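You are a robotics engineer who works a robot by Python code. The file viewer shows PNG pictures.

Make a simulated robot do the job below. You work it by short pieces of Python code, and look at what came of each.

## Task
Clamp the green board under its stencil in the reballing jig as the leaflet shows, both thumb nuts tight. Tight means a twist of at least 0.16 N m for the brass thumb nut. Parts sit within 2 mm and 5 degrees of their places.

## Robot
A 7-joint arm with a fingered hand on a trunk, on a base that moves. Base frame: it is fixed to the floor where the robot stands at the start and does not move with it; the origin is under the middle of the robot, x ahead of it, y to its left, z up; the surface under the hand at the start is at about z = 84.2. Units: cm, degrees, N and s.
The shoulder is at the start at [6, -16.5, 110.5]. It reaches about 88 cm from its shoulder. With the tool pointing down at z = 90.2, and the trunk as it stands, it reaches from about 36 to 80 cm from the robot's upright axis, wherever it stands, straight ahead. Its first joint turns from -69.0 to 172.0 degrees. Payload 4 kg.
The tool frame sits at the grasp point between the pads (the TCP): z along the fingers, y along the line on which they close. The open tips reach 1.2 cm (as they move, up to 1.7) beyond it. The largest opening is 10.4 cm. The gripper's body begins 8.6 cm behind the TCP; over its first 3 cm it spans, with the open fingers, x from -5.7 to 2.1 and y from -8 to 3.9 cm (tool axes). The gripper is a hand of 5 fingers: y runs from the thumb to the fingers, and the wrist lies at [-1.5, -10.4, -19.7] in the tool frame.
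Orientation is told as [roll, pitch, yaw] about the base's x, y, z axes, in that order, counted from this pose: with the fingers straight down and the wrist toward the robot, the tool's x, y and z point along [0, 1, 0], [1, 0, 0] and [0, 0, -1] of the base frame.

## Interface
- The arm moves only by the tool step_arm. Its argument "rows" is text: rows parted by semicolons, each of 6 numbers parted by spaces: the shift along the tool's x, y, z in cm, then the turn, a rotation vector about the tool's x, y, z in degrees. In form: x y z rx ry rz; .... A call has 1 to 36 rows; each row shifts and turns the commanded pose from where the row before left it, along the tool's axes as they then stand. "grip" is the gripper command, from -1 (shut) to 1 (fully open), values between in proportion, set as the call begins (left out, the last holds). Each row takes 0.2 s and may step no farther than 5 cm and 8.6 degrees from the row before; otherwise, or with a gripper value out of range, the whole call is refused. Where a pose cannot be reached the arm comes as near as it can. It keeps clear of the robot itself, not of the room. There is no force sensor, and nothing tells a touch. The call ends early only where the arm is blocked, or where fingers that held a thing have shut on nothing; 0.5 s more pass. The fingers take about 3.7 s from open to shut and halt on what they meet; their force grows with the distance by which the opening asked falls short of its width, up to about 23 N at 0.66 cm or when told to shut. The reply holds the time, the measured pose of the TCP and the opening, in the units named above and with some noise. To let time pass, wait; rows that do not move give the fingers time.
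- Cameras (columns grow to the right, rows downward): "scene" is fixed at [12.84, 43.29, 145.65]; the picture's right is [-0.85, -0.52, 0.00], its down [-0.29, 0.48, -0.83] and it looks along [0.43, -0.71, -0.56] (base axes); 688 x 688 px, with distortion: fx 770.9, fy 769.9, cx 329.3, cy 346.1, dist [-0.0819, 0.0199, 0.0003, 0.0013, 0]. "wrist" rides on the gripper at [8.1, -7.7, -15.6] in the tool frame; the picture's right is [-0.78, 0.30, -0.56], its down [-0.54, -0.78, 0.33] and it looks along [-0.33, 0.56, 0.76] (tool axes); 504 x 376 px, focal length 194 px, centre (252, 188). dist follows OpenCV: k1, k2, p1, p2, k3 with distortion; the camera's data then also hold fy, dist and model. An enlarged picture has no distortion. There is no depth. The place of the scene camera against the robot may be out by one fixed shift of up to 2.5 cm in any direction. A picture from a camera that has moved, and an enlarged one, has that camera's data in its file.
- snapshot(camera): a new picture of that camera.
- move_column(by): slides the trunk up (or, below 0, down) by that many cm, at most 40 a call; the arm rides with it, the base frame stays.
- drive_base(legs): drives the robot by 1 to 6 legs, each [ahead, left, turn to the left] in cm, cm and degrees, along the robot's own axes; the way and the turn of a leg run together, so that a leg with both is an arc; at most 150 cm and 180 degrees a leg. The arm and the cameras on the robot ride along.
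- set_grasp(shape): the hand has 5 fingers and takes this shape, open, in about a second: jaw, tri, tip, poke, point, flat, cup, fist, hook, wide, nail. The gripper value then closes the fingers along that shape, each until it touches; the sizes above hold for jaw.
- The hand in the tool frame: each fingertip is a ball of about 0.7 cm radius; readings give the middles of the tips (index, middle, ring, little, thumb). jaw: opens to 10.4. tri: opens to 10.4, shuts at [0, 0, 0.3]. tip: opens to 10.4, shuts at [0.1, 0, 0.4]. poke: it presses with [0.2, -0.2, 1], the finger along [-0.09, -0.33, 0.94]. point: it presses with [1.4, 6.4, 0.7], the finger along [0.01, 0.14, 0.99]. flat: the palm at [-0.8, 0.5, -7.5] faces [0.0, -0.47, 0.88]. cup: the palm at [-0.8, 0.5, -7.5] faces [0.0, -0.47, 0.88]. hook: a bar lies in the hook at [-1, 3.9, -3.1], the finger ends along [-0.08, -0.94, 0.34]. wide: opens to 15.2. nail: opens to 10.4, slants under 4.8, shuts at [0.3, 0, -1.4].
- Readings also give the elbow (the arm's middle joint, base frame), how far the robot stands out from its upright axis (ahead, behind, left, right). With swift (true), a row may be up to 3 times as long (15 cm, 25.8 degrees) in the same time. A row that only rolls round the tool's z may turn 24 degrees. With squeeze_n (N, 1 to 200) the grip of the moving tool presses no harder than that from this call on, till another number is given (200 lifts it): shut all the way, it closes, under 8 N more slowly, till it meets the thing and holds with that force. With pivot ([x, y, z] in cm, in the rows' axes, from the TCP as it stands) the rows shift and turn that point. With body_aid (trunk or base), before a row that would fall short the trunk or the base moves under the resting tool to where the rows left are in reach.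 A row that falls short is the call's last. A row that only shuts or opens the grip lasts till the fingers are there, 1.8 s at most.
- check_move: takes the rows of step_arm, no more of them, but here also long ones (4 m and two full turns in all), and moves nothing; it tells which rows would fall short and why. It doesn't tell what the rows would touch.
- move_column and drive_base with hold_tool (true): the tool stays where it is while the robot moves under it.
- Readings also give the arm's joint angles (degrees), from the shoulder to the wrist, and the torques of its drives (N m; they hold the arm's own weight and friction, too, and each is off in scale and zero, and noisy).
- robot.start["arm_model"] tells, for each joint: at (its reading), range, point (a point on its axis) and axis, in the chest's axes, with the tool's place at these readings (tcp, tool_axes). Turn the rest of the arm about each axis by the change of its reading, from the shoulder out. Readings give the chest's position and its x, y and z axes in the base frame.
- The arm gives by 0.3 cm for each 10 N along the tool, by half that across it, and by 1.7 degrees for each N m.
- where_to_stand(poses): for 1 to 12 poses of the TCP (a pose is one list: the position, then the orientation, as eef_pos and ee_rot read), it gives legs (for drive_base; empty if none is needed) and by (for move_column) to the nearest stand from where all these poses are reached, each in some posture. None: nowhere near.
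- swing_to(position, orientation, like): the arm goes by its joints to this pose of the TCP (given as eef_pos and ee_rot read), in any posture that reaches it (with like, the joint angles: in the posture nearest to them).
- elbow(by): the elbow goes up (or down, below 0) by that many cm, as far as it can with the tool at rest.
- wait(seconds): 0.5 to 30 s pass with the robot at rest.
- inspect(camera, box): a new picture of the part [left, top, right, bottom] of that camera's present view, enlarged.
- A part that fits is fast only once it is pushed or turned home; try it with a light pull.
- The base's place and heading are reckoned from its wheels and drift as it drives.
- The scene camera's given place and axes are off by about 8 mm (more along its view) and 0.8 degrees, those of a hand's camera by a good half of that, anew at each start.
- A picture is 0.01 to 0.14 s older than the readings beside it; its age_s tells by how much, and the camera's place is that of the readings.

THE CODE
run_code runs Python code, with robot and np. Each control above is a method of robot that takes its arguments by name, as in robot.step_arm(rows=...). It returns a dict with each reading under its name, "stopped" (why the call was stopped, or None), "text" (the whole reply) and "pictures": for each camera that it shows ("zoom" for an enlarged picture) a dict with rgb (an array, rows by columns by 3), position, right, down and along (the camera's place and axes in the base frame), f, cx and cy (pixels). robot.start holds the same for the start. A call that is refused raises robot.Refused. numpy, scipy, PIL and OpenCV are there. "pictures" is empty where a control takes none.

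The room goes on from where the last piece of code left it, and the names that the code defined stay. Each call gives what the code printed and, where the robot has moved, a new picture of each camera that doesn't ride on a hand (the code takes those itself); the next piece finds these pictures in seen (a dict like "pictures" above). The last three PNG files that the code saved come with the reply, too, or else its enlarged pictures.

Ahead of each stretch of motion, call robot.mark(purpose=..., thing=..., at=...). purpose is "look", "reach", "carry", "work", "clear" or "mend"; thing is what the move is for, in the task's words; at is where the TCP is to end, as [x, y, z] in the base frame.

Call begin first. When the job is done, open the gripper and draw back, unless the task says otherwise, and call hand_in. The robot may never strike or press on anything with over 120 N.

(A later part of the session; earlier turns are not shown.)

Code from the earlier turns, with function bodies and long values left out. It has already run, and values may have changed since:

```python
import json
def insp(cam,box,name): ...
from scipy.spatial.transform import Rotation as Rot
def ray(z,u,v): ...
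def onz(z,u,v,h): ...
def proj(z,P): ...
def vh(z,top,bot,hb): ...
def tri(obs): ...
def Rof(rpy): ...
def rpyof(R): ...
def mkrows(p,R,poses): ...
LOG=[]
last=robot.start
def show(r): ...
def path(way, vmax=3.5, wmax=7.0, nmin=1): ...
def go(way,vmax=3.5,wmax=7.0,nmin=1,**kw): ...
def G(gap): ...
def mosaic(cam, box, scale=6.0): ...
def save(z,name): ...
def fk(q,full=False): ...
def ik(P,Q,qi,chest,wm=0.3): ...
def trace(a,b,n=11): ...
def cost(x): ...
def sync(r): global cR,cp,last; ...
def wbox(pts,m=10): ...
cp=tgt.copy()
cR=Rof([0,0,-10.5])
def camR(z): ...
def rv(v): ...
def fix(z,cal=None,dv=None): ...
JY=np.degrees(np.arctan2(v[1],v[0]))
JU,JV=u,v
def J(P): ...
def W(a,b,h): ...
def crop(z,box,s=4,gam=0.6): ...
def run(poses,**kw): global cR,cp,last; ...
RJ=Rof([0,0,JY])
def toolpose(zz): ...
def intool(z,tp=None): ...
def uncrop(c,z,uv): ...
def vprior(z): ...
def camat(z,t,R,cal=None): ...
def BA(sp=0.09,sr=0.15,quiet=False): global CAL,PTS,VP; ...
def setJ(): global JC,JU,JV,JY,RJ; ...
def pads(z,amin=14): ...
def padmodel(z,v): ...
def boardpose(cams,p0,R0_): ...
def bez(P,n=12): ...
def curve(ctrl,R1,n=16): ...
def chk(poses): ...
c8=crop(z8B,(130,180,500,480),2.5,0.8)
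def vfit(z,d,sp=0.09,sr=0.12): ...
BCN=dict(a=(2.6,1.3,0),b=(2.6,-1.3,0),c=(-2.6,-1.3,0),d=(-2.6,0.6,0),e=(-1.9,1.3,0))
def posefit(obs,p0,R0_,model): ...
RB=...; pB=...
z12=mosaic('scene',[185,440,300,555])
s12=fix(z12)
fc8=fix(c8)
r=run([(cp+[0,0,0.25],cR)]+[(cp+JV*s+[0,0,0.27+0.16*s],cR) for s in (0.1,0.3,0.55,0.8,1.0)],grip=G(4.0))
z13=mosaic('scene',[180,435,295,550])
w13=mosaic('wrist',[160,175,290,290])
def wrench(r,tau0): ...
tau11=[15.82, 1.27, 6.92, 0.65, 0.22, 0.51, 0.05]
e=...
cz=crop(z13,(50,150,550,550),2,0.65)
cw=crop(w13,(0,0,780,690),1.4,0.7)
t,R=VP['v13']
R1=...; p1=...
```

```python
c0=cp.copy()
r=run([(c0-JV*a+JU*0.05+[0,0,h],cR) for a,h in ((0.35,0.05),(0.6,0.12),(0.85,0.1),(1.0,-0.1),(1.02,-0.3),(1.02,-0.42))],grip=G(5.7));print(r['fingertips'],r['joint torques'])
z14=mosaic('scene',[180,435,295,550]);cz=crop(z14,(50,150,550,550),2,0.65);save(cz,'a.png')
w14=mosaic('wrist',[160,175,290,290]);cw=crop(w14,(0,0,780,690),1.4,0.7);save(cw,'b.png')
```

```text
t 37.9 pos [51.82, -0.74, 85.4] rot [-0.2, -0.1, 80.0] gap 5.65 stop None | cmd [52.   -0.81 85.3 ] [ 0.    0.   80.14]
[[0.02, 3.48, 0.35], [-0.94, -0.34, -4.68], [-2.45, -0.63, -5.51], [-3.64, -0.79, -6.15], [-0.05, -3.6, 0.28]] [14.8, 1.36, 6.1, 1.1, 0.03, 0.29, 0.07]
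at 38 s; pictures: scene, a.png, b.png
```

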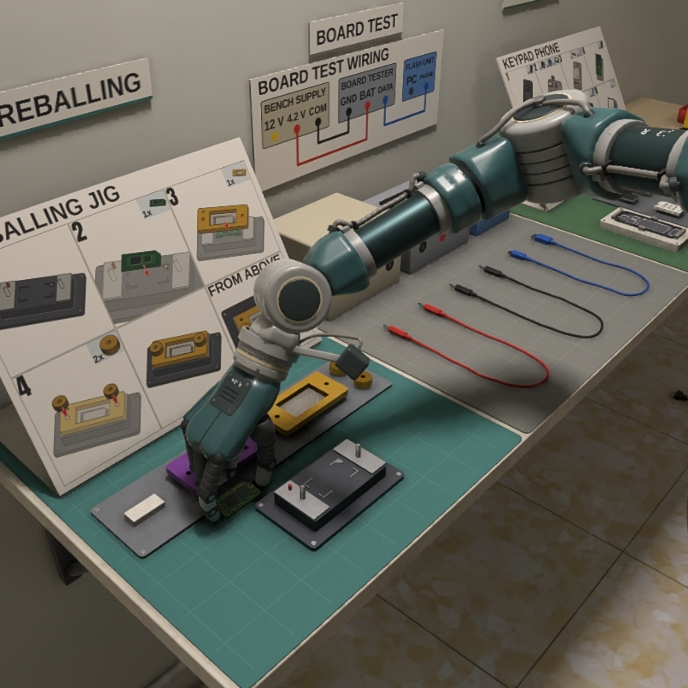

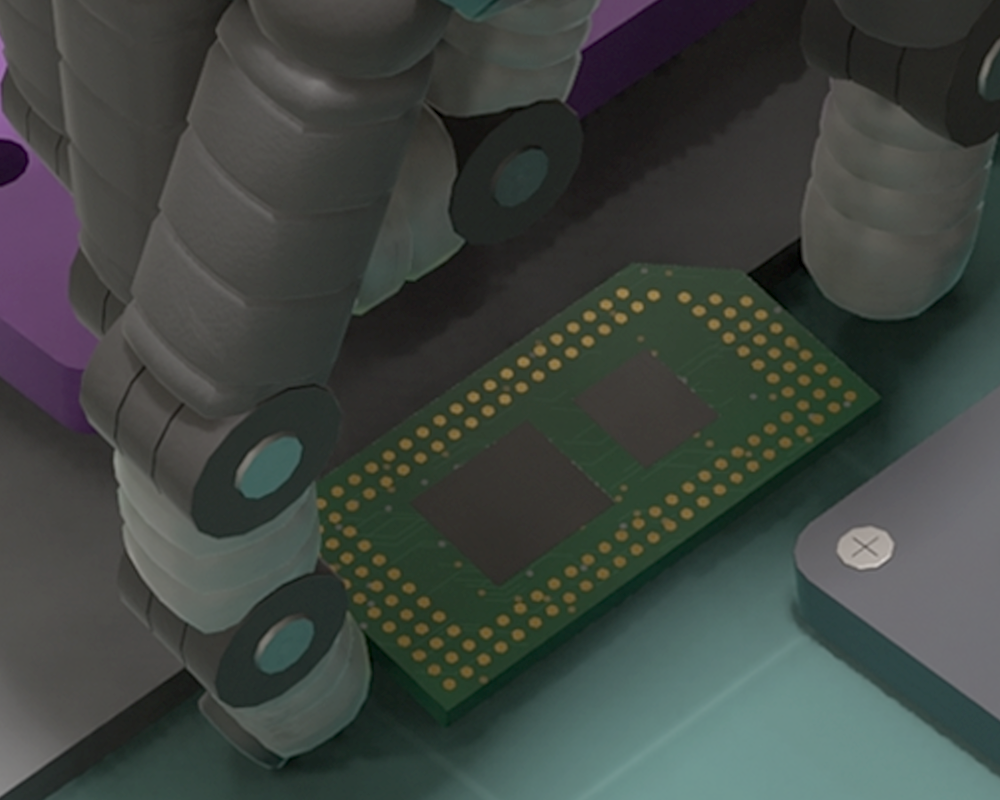

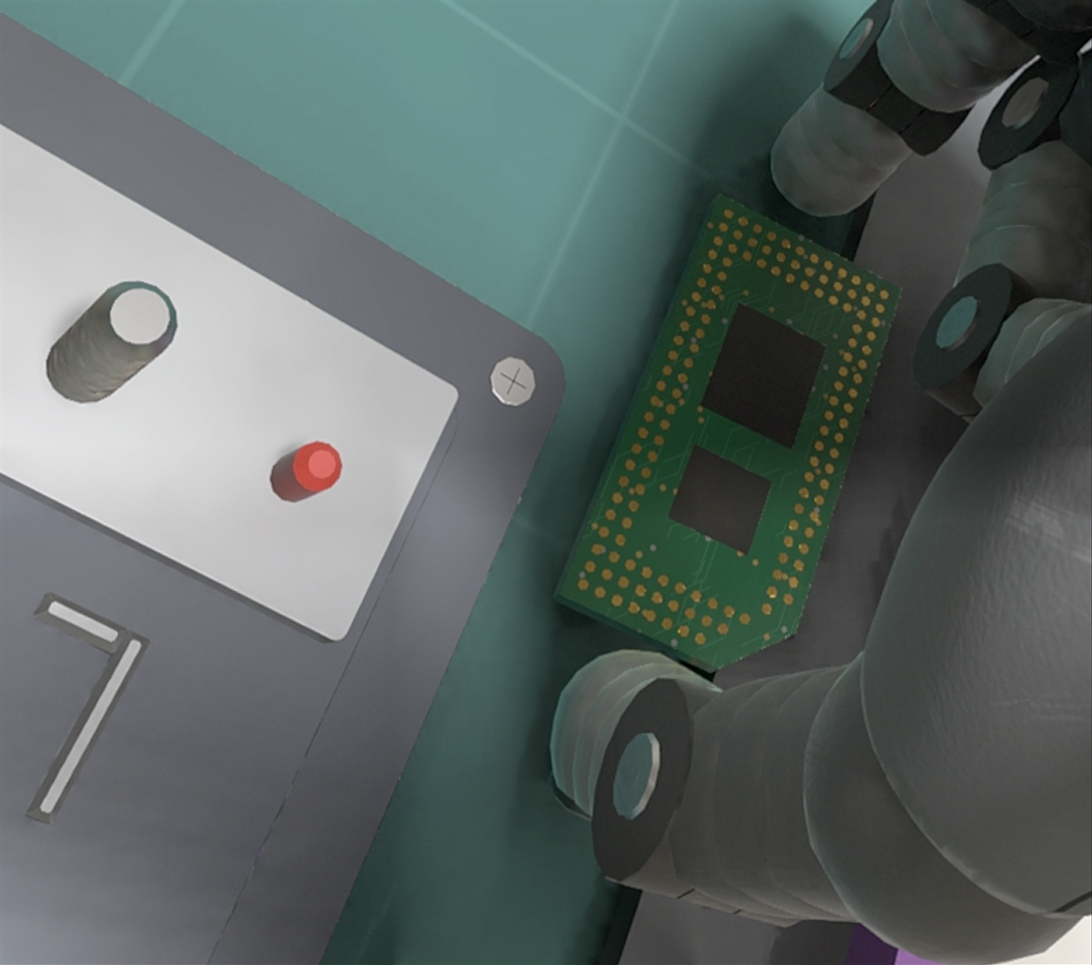

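```python
VP['v14']=vfit(cw,dict(js2=(513,381),studL=(139,315),pin=(321,463)));t,R=VP['v14']
print(t,rpyof(R),'tips',[J(t+R@np.array(last['fingertips'][i])) for i in(0,4)])
p1,R1=posefit([(fix(cz),dict(b=(447,711),c=(880,397),e=(631,263),d=(743,270)),2),(camat(cw,t,R),dict(a=(902,289),b=(718,193),c=(560,594),d=(718,665),e=(796,632)),1.4)],pB,RB,BCN)
print(J(p1),Rot.from_matrix(RJ.T@R1).as_rotvec(degrees=True),{n:J(p1+R1@np.array(q)) for n,q in BCN.items()})
print('idx',J(tri([(camat(cw,t,R),(823,166)),(fix(cz),(294,680))])[0]),'thumb',J(tri([(camat(cw,t,R),(632,733)),(fix(cz),(888,237))])[0]))
```

```text
vfit [ 0.04 -0.01  0.01  0.01  0.03 -0.06] res [ 0.2 -0.2  0.5 -0.4 -0.7  0.6]
[51.9  -0.79 85.34] [-0.19 -0.14 80.04] tips [array([11.35,  6.37, 85.  ]), array([ 4.27,  6.5 , 85.05])]
res [-0.   0.5  0.7  0.2  0.8  0.  -1.2 -0.1 -0.5 -0.5  0.8 -0.  -0.5 -0.8  0.9  1.7 -0.2 -0.3]
[ 7.9  6.7 84.7] [-11.11  -0.31  -0.03] {'a': array([10.5 ,  7.98, 84.93]), 'b': array([10.5 ,  5.42, 84.43]), 'c': array([ 5.3 ,  5.42, 84.46]), 'd': array([ 5.3 ,  7.29, 84.83]), 'e': array([ 6.  ,  7.98, 84.96])}
idx [11.4   6.39 84.86] thumb [ 4.24  6.45 85.05]
at 38 s; pictures: none, as the robot has not moved
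```

```python
c0=cp+JV*0.1+JU*0.08+[0,0,0.02]
r=run([(c0,cR)]*3,grip=-1,squeeze_n=1.5);print(r['fingertips'],r['joint torques'])
z15=mosaic('scene',[180,435,295,550]);cz=crop(z15,(50,150,550,550),2,0.65);save(cz,'a.png')
w15=mosaic('wrist',[160,175,290,290]);cw=crop(w15,(0,0,780,690),1.4,0.7);save(cw,'b.png')
```

```text
t 38.9 pos [51.89, -0.7, 85.38] rot [-0.1, -0.2, 80.0] gap 4.68 stop None | cmd [52.11 -0.75 85.32] [ 0.    0.   80.14]
[[0.0, 3.04, 0.39], [-0.94, -0.34, -4.68], [-2.45, -0.63, -5.51], [-3.64, -0.79, -6.15], [-0.04, -3.02, 0.28]] [15.46, 1.16, 5.78, 0.35, -0.11, 0.16, 0.04]
at 39 s; pictures: scene, a.png, b.png
```

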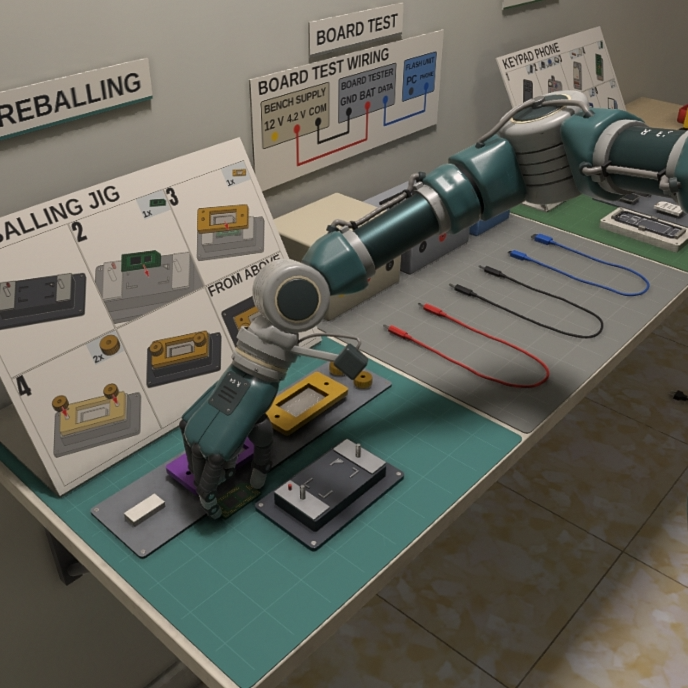

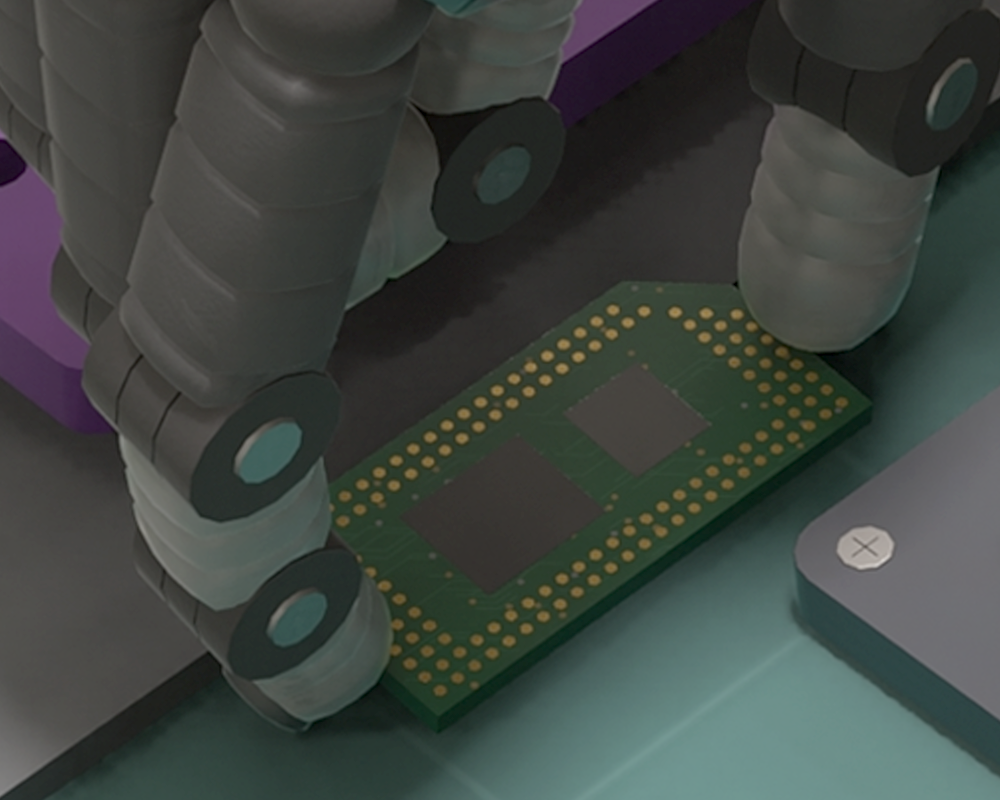

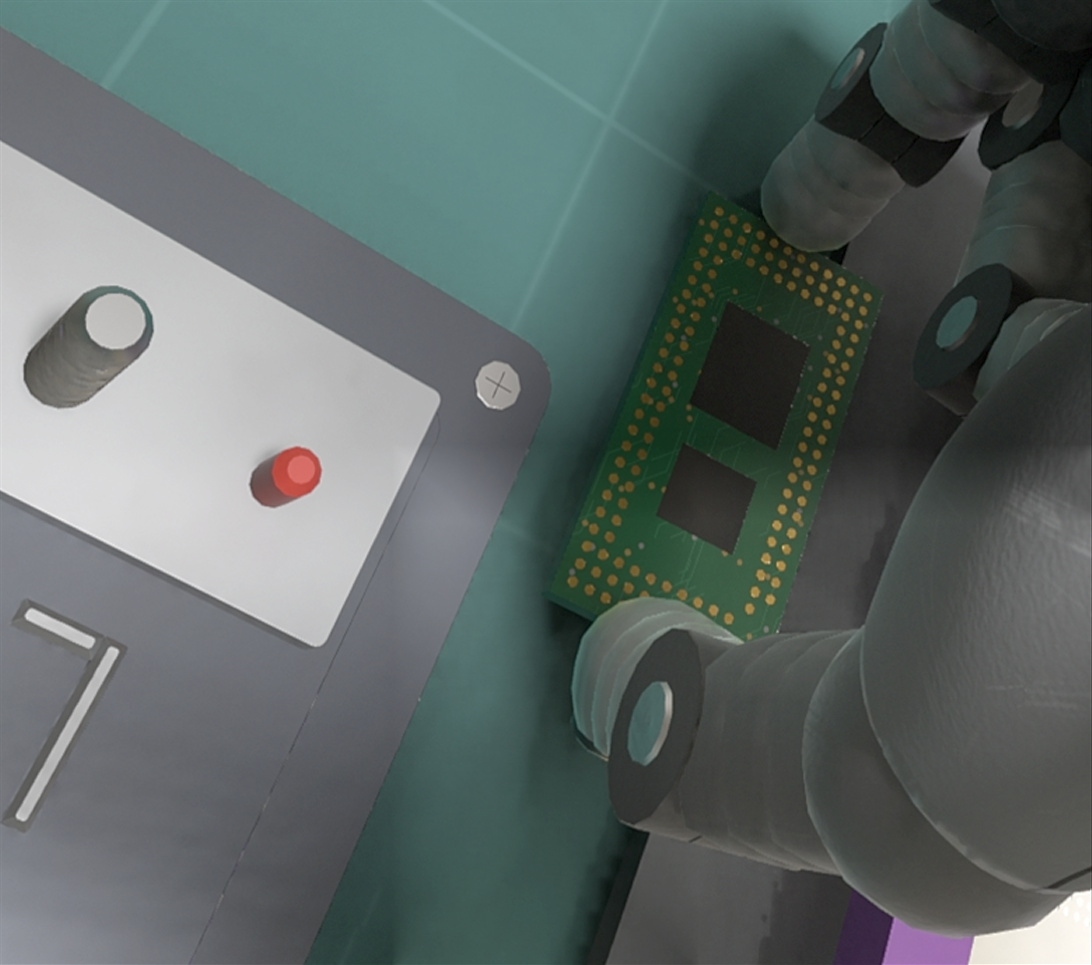

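```python
c0=cp.copy()
r=run([(c0+JV*a+[0,0,h],cR) for a,h in ((0.1,0.25),(0.45,0.55),(0.85,0.75))]);print(r['fingertips'],r['joint torques'])
z16=mosaic('scene',[180,435,295,550]);cz=crop(z16,(50,150,550,550),2,0.65);save(cz,'a.png')
w16=mosaic('wrist',[160,175,290,290]);cw=crop(w16,(0,0,780,690),1.4,0.7);save(cw,'b.png')
```

```text
t 40.2 pos [52.75, -0.87, 86.03] rot [-0.1, 0.0, 80.0] gap 2.89 stop stopped in row 3: the held thing left the tool; the commanded pose is now the measured one | cmd [52.95 -0.91 86.07] [ 0.    0.   80.14]
clock: 40.2
eef_pos: [52.75, -0.87, 86.03]
ee_rot: [-0.1, 0.0, 80.0]
finger_gap: 2.89
shape: tip
fingertips: [[-0.02, 2.1, 0.29], [-0.94, -0.34, -4.68], [-2.37, -0.71, -5.57], [-3.66, -0.9, -6.23], [0.03, -2.31, 0.3]]
joint angles: [76.5, 36.0, -102.4, 88.9, 101.9, -37.5, -38.3]
joint torques: [16.46, 0.39, 7.12, 0.79, 0.17, 0.5, 0.05]
elbow: [33.77, -34.98, 117.37]
joints allow a turn about the tool's z of: [10.0, -140.0]
trunk travel left (down, up): [-74.0, 17.0]
robot x, y, heading: [-0.09, 0.03, 0.1]
stands out: [59.3, 24.0, 24.0, 42.5]
chest position: [0.29, -0.12, 124.36]
chest axes: [[1.0, 0.0, -0.0028], [0.0, 1.0, 0.0021], [0.0028, -0.0021, 1.0]]
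stopped in row 3: the held thing left the tool; the commanded pose is now the measured one
[[-0.02, 2.1, 0.29], [-0.94, -0.34, -4.68], [-2.37, -0.71, -5.57], [-3.66, -0.9, -6.23], [0.03, -2.31, 0.3]] [16.46, 0.39, 7.12, 0.79, 0.17, 0.5, 0.05]
at 41 s; pictures: scene, a.png, b.png
```

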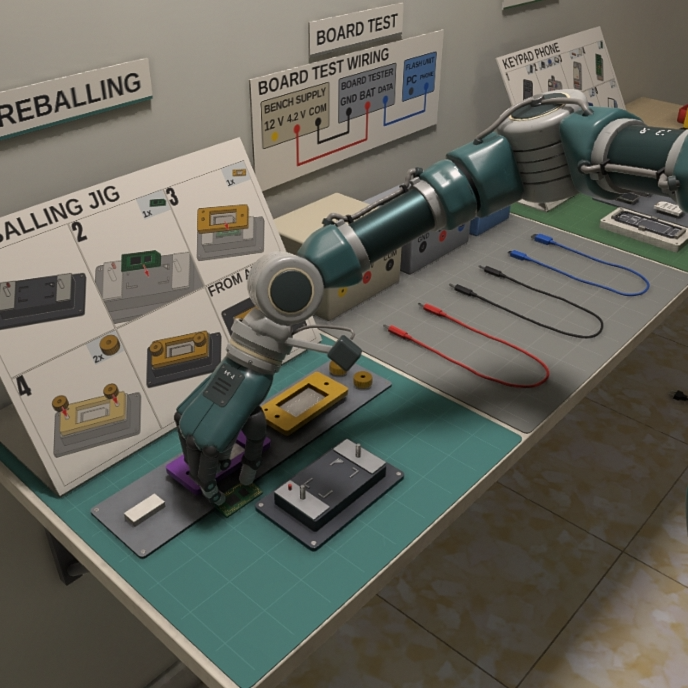

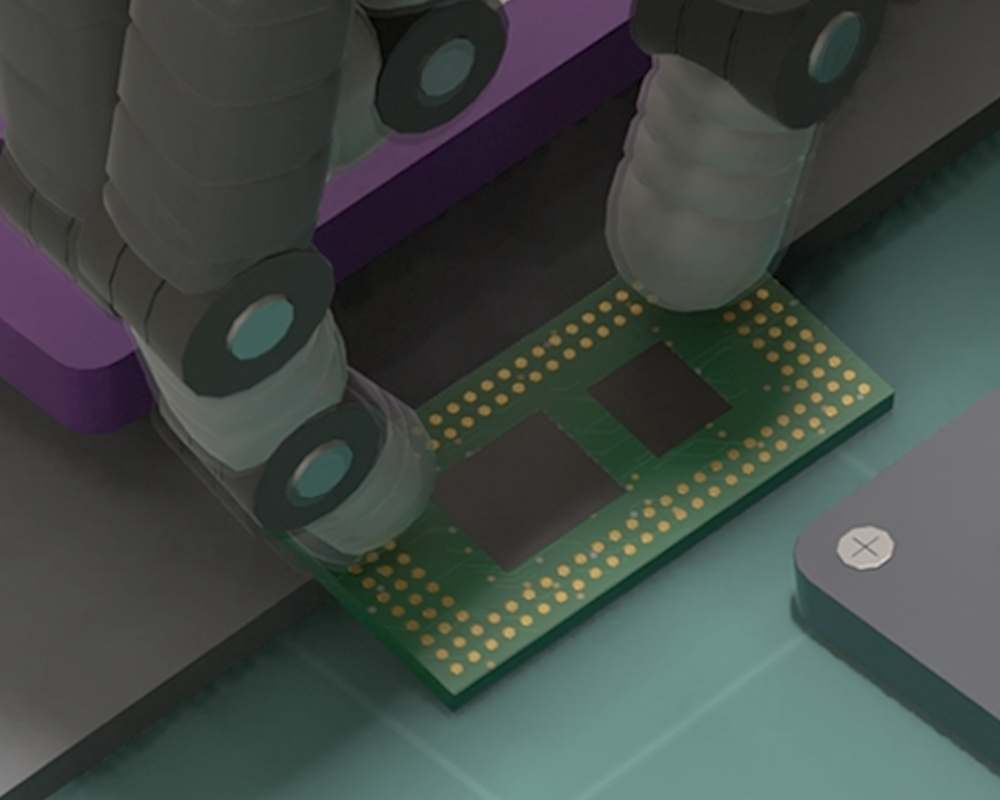

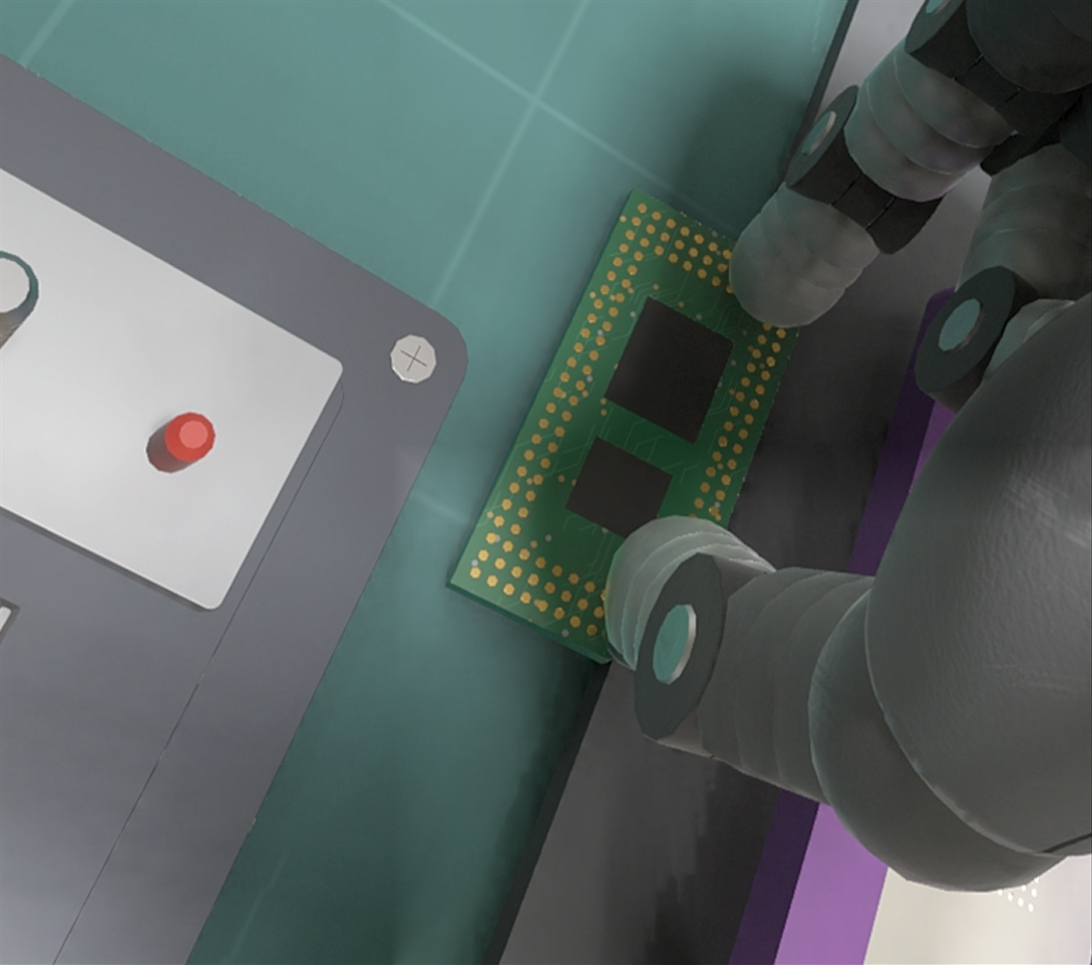

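```python
import re
def cmdpose():
    # the commanded pose, read from check_move's fingertips (nothing moves)
    global cp,cR
    acc=[];rng=np.random.default_rng(0)
    for k in range(10):
        d=rng.uniform(-.3,.3,3)
        t=robot.check_move(rows='%.4f %.4f %.4f 0 0 0'%tuple(d))['text']
        acc.append(np.array(json.loads(re.search(r'\[\[.*\]\]',t).group(0)))-cR@d)
    return np.mean(acc,0)
A=cmdpose();print(A, (A[0]+A[4])/2)
z17=mosaic('scene',[180,435,295,550]);cz=crop(z17,(50,150,550,550),2,0.65);save(cz,'a.png')
w17=mosaic('wrist',[150,175,290,290]);cw=crop(w17,(0,0,840,690),1.3,0.7);save(cw,'b.png')
```

```text
[[53.06  0.97 85.62]
 [53.52 -1.43 90.84]
 [55.05 -1.99 91.64]
 [56.09 -2.36 92.26]
 [52.35 -3.05 85.73]] [52.7  -1.04 85.67]
at 41 s; pictures: scene, a.png, b.png
```

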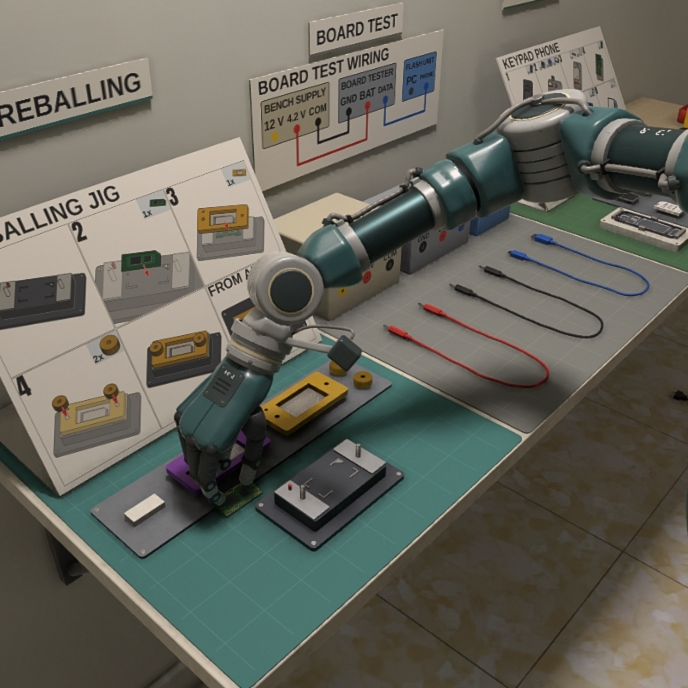

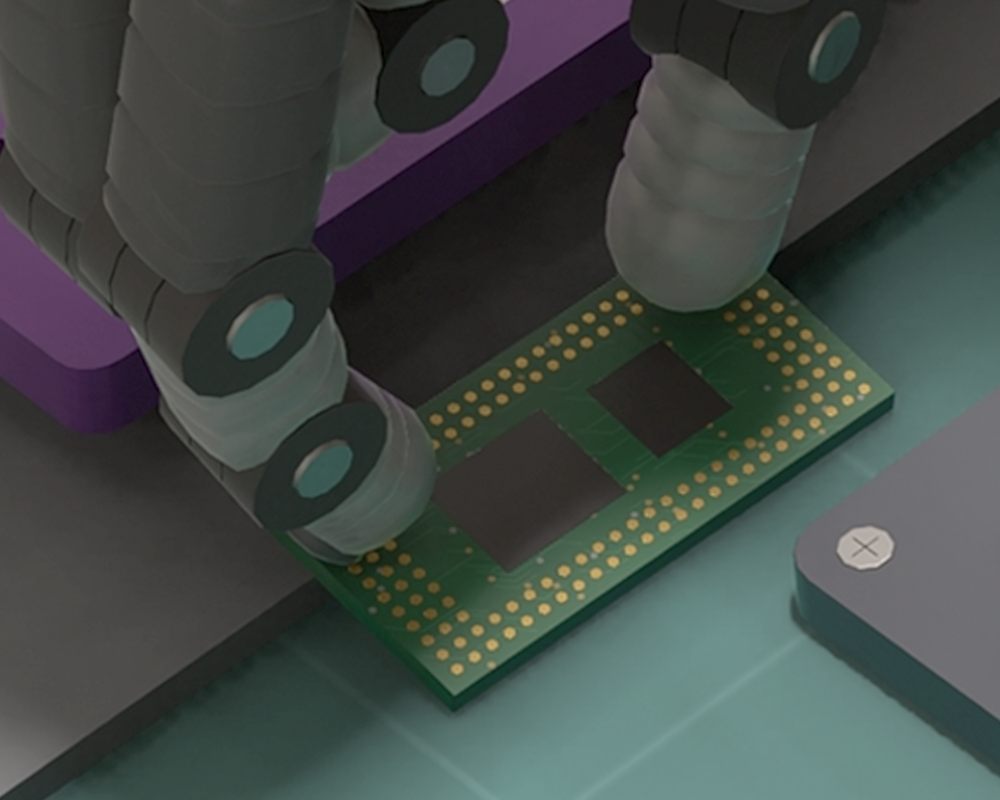

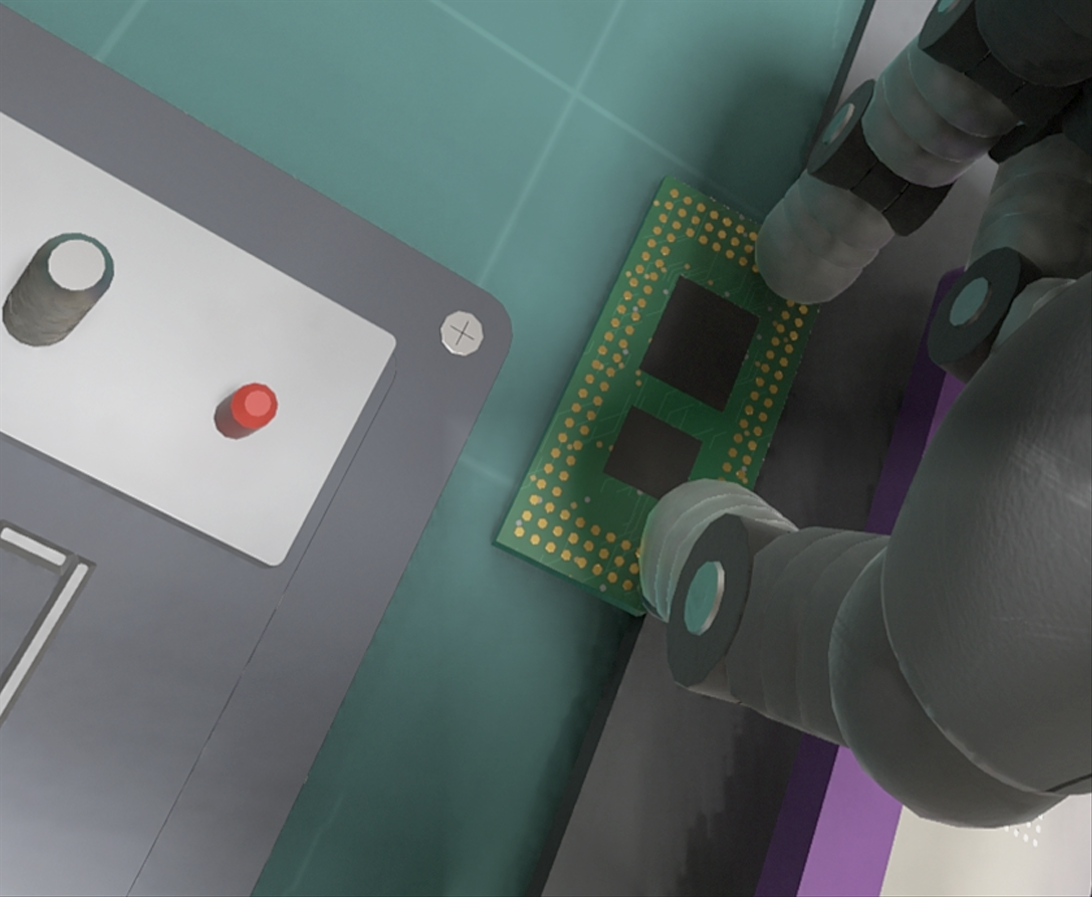

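```python
cp=np.array([52.72,-0.94,85.97]);cR=Rof([-0.05,0,80.05])
VP['v17']=vfit(cw,dict(js2=(461,333),studL=(76,263),pin=(257,402)));t,R=VP['v17']
print(t,rpyof(R))
p1,R1=posefit([(fix(cz),dict(b=(455,696),c=(894,390)),2),(camat(cw,t,R),dict(b=(666,174),c=(496,540),d=(643,608)),1.3)],p1,R1,BCN)
print(J(p1),Rot.from_matrix(RJ.T@R1).as_rotvec(degrees=True),{n:J(p1+R1@np.array(q)) for n,q in BCN.items()})
RL=Rof([0,0,JY+90]);ub=J(p1)[0]
robot.mark(purpose='mend',thing='green board',at=W(12.6,3.0,85.4).tolist())
r=run([(W(ub,7.2,86.15),RL),(W(ub,7.0,86.25),RL),(W(ub,6.8,86.25),RL),(W(ub,6.6,86.2),RL),(W(ub,6.5,86.1),RL),(W(ub,6.45,86.0),RL)],grip=G(5.9))
if r['finger_gap']>5.6:
    r=run([(W(ub,6.45,85.7),RL),(W(ub,6.45,85.45),RL)]+[(W(ub+a,6.45,85.38),RL) for a in (0.2,0.7,1.4,2.2,3.0,3.8,4.4,4.8)]);print(r['fingertips'],r['joint torques'])
z18=mosaic('scene',[150,460,265,575]);cz=crop(z18,(50,100,650,600),1.7,0.65);save(cz,'a.png')
w18=mosaic('wrist',[120,175,290,330]);cw=crop(w18,(0,0,1020,930),1,0.7);save(cw,'b.png')
```

```text
vfit [ 0.02  0.04  0.03  0.08 -0.01  0.  ] res [ 0.4 -0.5  0.4 -0.  -0.8  0.4]
[52.79 -0.89 86.  ] [-0.18 -0.06 80.04]
res [-0.3  0.2  0.4  0.4 -0.4 -0.7 -0.2 -1.1  1.   1.9]
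[ 7.73  6.72 84.71] [-11.17   0.04   0.99] {'a': array([10.31,  8.04, 84.97]), 'b': array([10.35,  5.49, 84.47]), 'c': array([ 5.16,  5.4 , 84.45]), 'd': array([ 5.12,  7.27, 84.82]), 'e': array([ 5.81,  7.96, 84.96])}
t 42.1 pos [51.82, -0.77, 86.12] rot [0.0, 0.0, 79.5] gap 5.77 stop None | cmd [51.9  -0.94 86.  ] [ 0.    0.   79.52]
t 44.6 pos [52.76, 3.89, 85.31] rot [0.0, 0.0, 79.5] gap 5.78 stop None | cmd [52.77  3.78 85.38] [ 0.    0.   79.52]
[[0.14, 3.73, 0.47], [-0.94, -0.34, -4.68], [-2.45, -0.69, -5.42], [-3.6, -0.85, -6.22], [0.03, -3.86, 0.29]] [17.26, 0.76, 7.47, 1.19, 0.14, 0.61, 0.06]
at 45 s; pictures: scene, a.png, b.png
```

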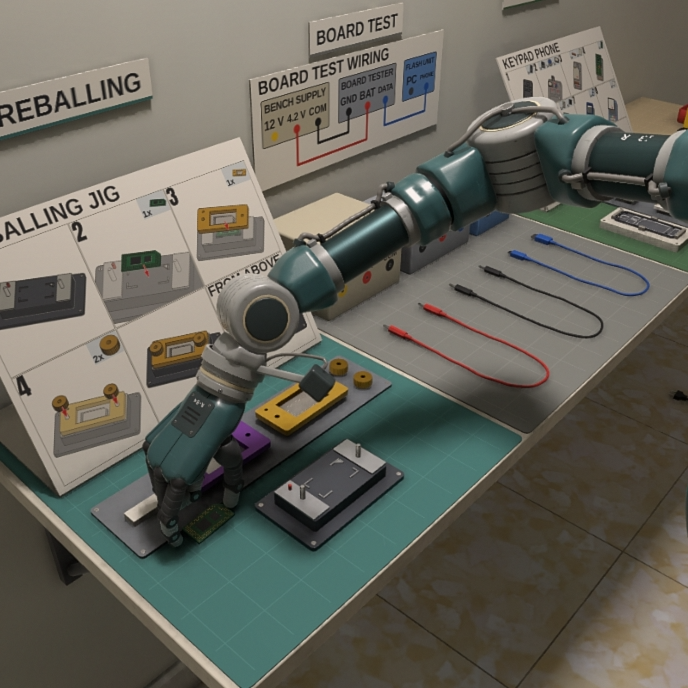

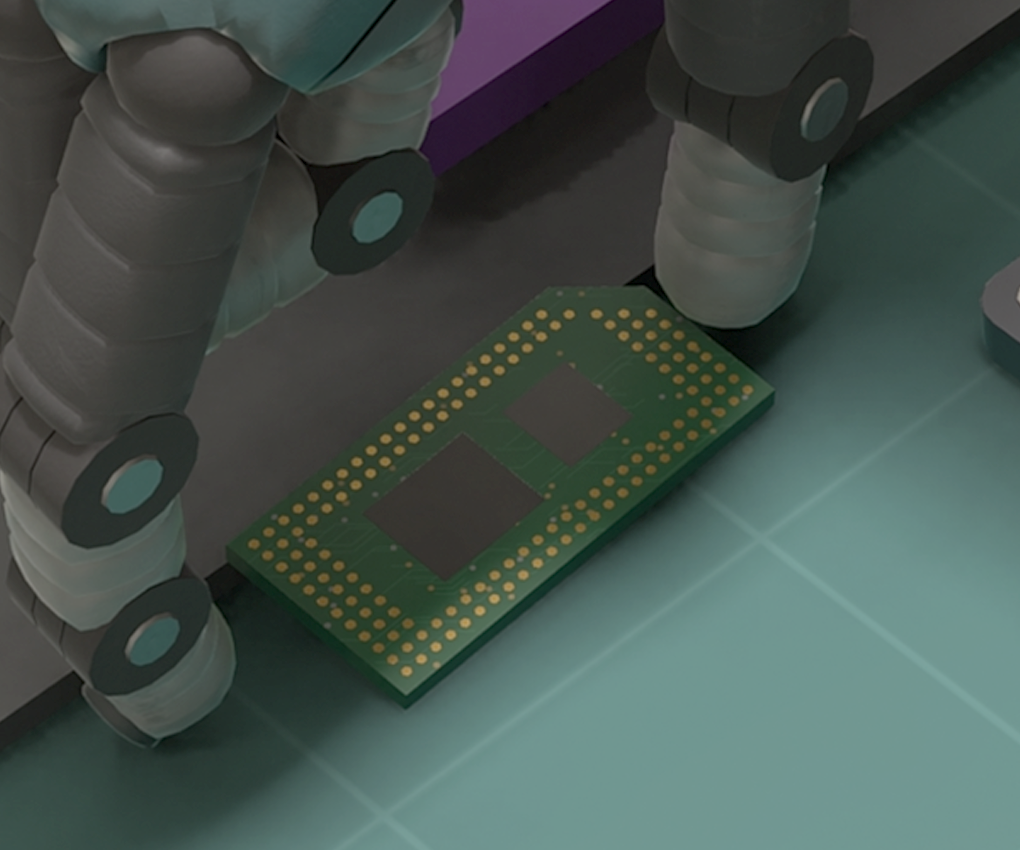

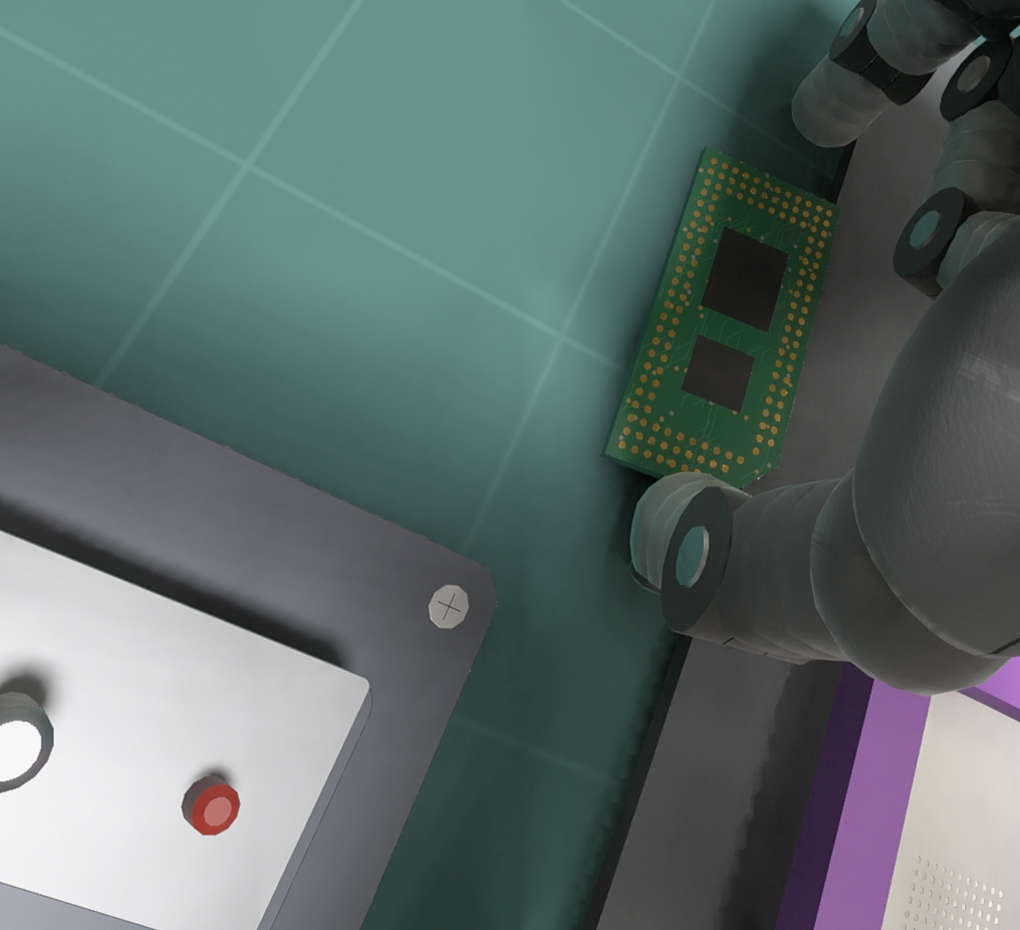

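```python
VP['v18']=vfit(cw,dict(js2=(448,606),pin=(217,811)));t,R=VP['v18']
print(J(t),rpyof(R))
p1,R1=posefit([(fix(cz),dict(a=(227,547),b=(404,696),c=(775,391),d=(646,286),e=(549,287)),1.7),(camat(cw,t,R),dict(a=(840,207),b=(707,147),c=(609,453)),1)],p1+4*JU,R1,BCN)
print(J(p1),Rot.from_matrix(RJ.T@R1).as_rotvec(degrees=True))
ub=J(p1)[0]+J(cp)[0]-J(t)[0]
r=run([(W(ub+0.05,6.4,85.37),RL)]*2+[(W(ub+0.05+0.25*a,6.4-a,85.37-0.04*min(a,1)),RL) for a in (0,0.15,0.5,1.0,1.6,2.2,2.8,3.2,3.4)],grip=G(4.65));print(r['fingertips'],r['joint torques'])
z19=mosaic('scene',[160,470,275,585]);cz=crop(z19,(50,100,650,600),1.7,0.65);save(cz,'a.png')
w19=mosaic('wrist',[120,175,290,345]);cw=crop(w19,(0,0,1020,1020),1,0.7);save(cw,'b.png')
```

```text
vfit [ 0.03 -0.01  0.09 -0.01 -0.06 -0.04] res [ 0.6  0.2 -0.4 -0.1]
[12.64  6.51 85.45] [-0.1 -0.  79.5]
res [-1.4 -0.4  0.2 -0.2 -0.8 -1.9 -1.5 -0.2 -0.7  0.1  0.2  1.1 -1.  -0.7 -3.3 -0.3]
[12.19  6.3  84.67] [-8.44 -0.76 -3.94]
t 47.7 pos [49.44, 4.93, 85.31] rot [-0.1, -0.1, 79.5] gap 4.68 stop None | cmd [49.46  4.85 85.33] [ 0.    0.   79.52]
[[0.04, 3.15, 0.37], [-0.94, -0.34, -4.68], [-2.47, -0.72, -5.64], [-3.6, -0.85, -6.22], [0.05, -3.16, 0.31]] [16.25, -0.33, 6.81, 1.05, 0.16, 0.51, 0.06]
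at 48 s; pictures: scene, a.png, b.png
```

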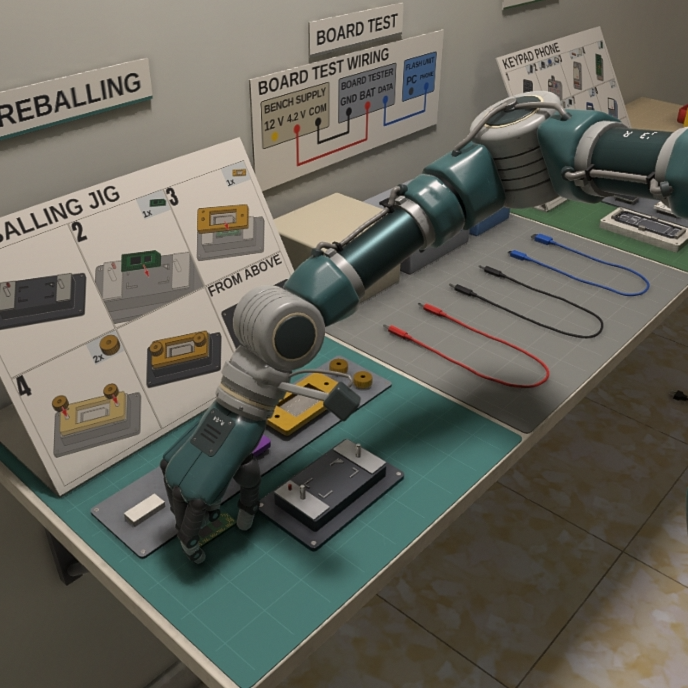

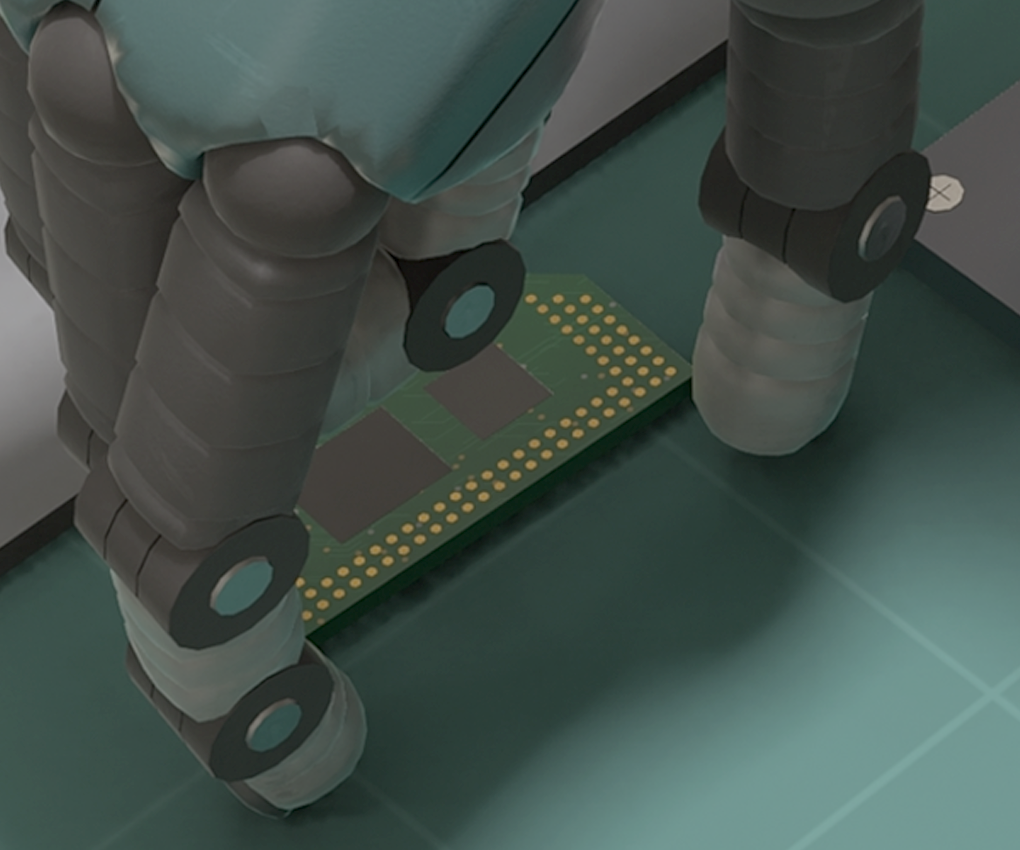

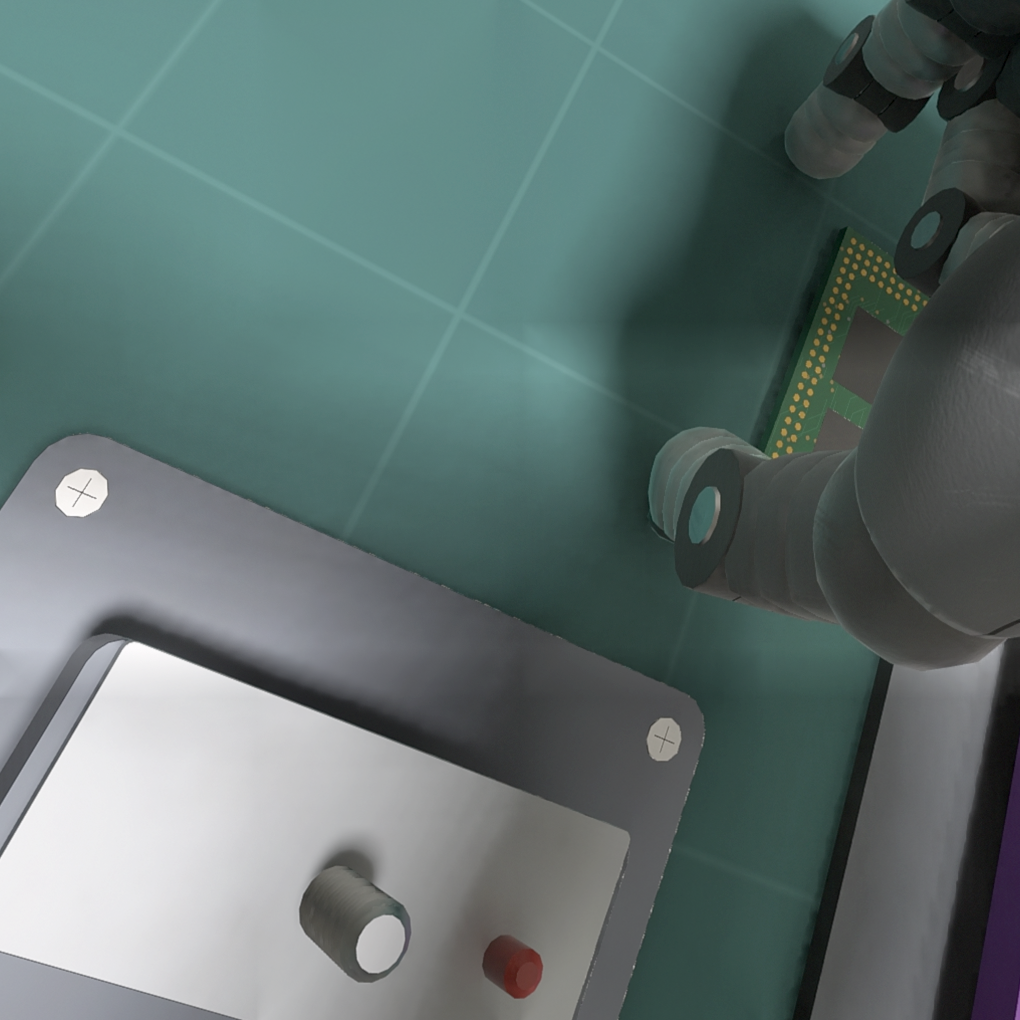

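```python
VP['v19']=vfit(cw,dict(js2=(664,739),js1=(81,492),studL=(381,944),pin=(521,972)));t,R=VP['v19']
print(J(t),rpyof(R),J(cp))
s=fix(cz);c_=onz(s,693,370,84.45);b_=onz(camat(cw,t,R),848,228,84.45);d_=onz(s,585,277,84.45);print(J(b_),J(c_),J(d_),np.linalg.norm(b_-c_))
e=(b_-c_)/np.linalg.norm(b_-c_);p1=(b_+c_)/2+1.3*np.array([e[1],-e[0],0]);yb=np.degrees(np.arctan2(e[1],e[0]));print(J(p1),yb)
ub,vb,_=J(p1);RLb=Rof([0,0,yb])
r=run([(W(ub,vb-a,85.4),RLb) for a in (1.9,1.2,0.5,0.15)]+[(W(ub,vb-0.1,85.3),RLb)],grip=G(5.2))
r=run([(cp,cR)]*3+[(W(ub,vb-0.1-a,85.3),RLb) for a in (0.15,0.5,1.0,1.5,1.9,2.1)],grip=G(3.9),squeeze_n=2);print(r['fingertips'],r['joint torques'])
z20=mosaic('scene',[160,470,275,585]);cz=crop(z20,(50,100,650,600),1.7,0.65);save(cz,'a.png')
w20=mosaic('wrist',[120,175,290,345]);cw=crop(w20,(0,0,1020,1020),1,0.7);save(cw,'b.png')
```

```text
vfit [ 0.02  0.    0.11 -0.1  -0.    0.01] res [-1.7 -0.6  0.4  0.1 -1.8 -1.1  2.9  1.6]
[13.05  3.08 85.43] [-0.18  0.01 79.52] [12.98  3.   85.33]
[15.24  4.43 84.45] [10.08  4.21 84.45] [ 9.99  6.   84.45] 5.1595795341363155
[12.6   5.62 84.45] 77.05341753023487
t 49.1 pos [51.98, 4.18, 85.3] rot [0.0, -0.2, 77.0] gap 5.19 stop None | cmd [51.87  4.03 85.3 ] [ 0.    0.   77.05]
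t 51.8 pos [49.86, 4.43, 85.49] rot [-0.1, -0.2, 76.9] gap 3.52 stop None | cmd [49.8   4.41 85.3 ] [ 0.    0.   77.05]
[[-0.04, 2.7, 0.36], [-0.87, -0.3, -4.84], [-2.47, -0.65, -5.66], [-3.6, -0.85, -6.22], [-0.12, -2.76, 0.36]] [16.04, 0.37, 6.48, 1.15, 0.12, 0.4, 0.04]
at 52 s; pictures: scene, a.png, b.png
```

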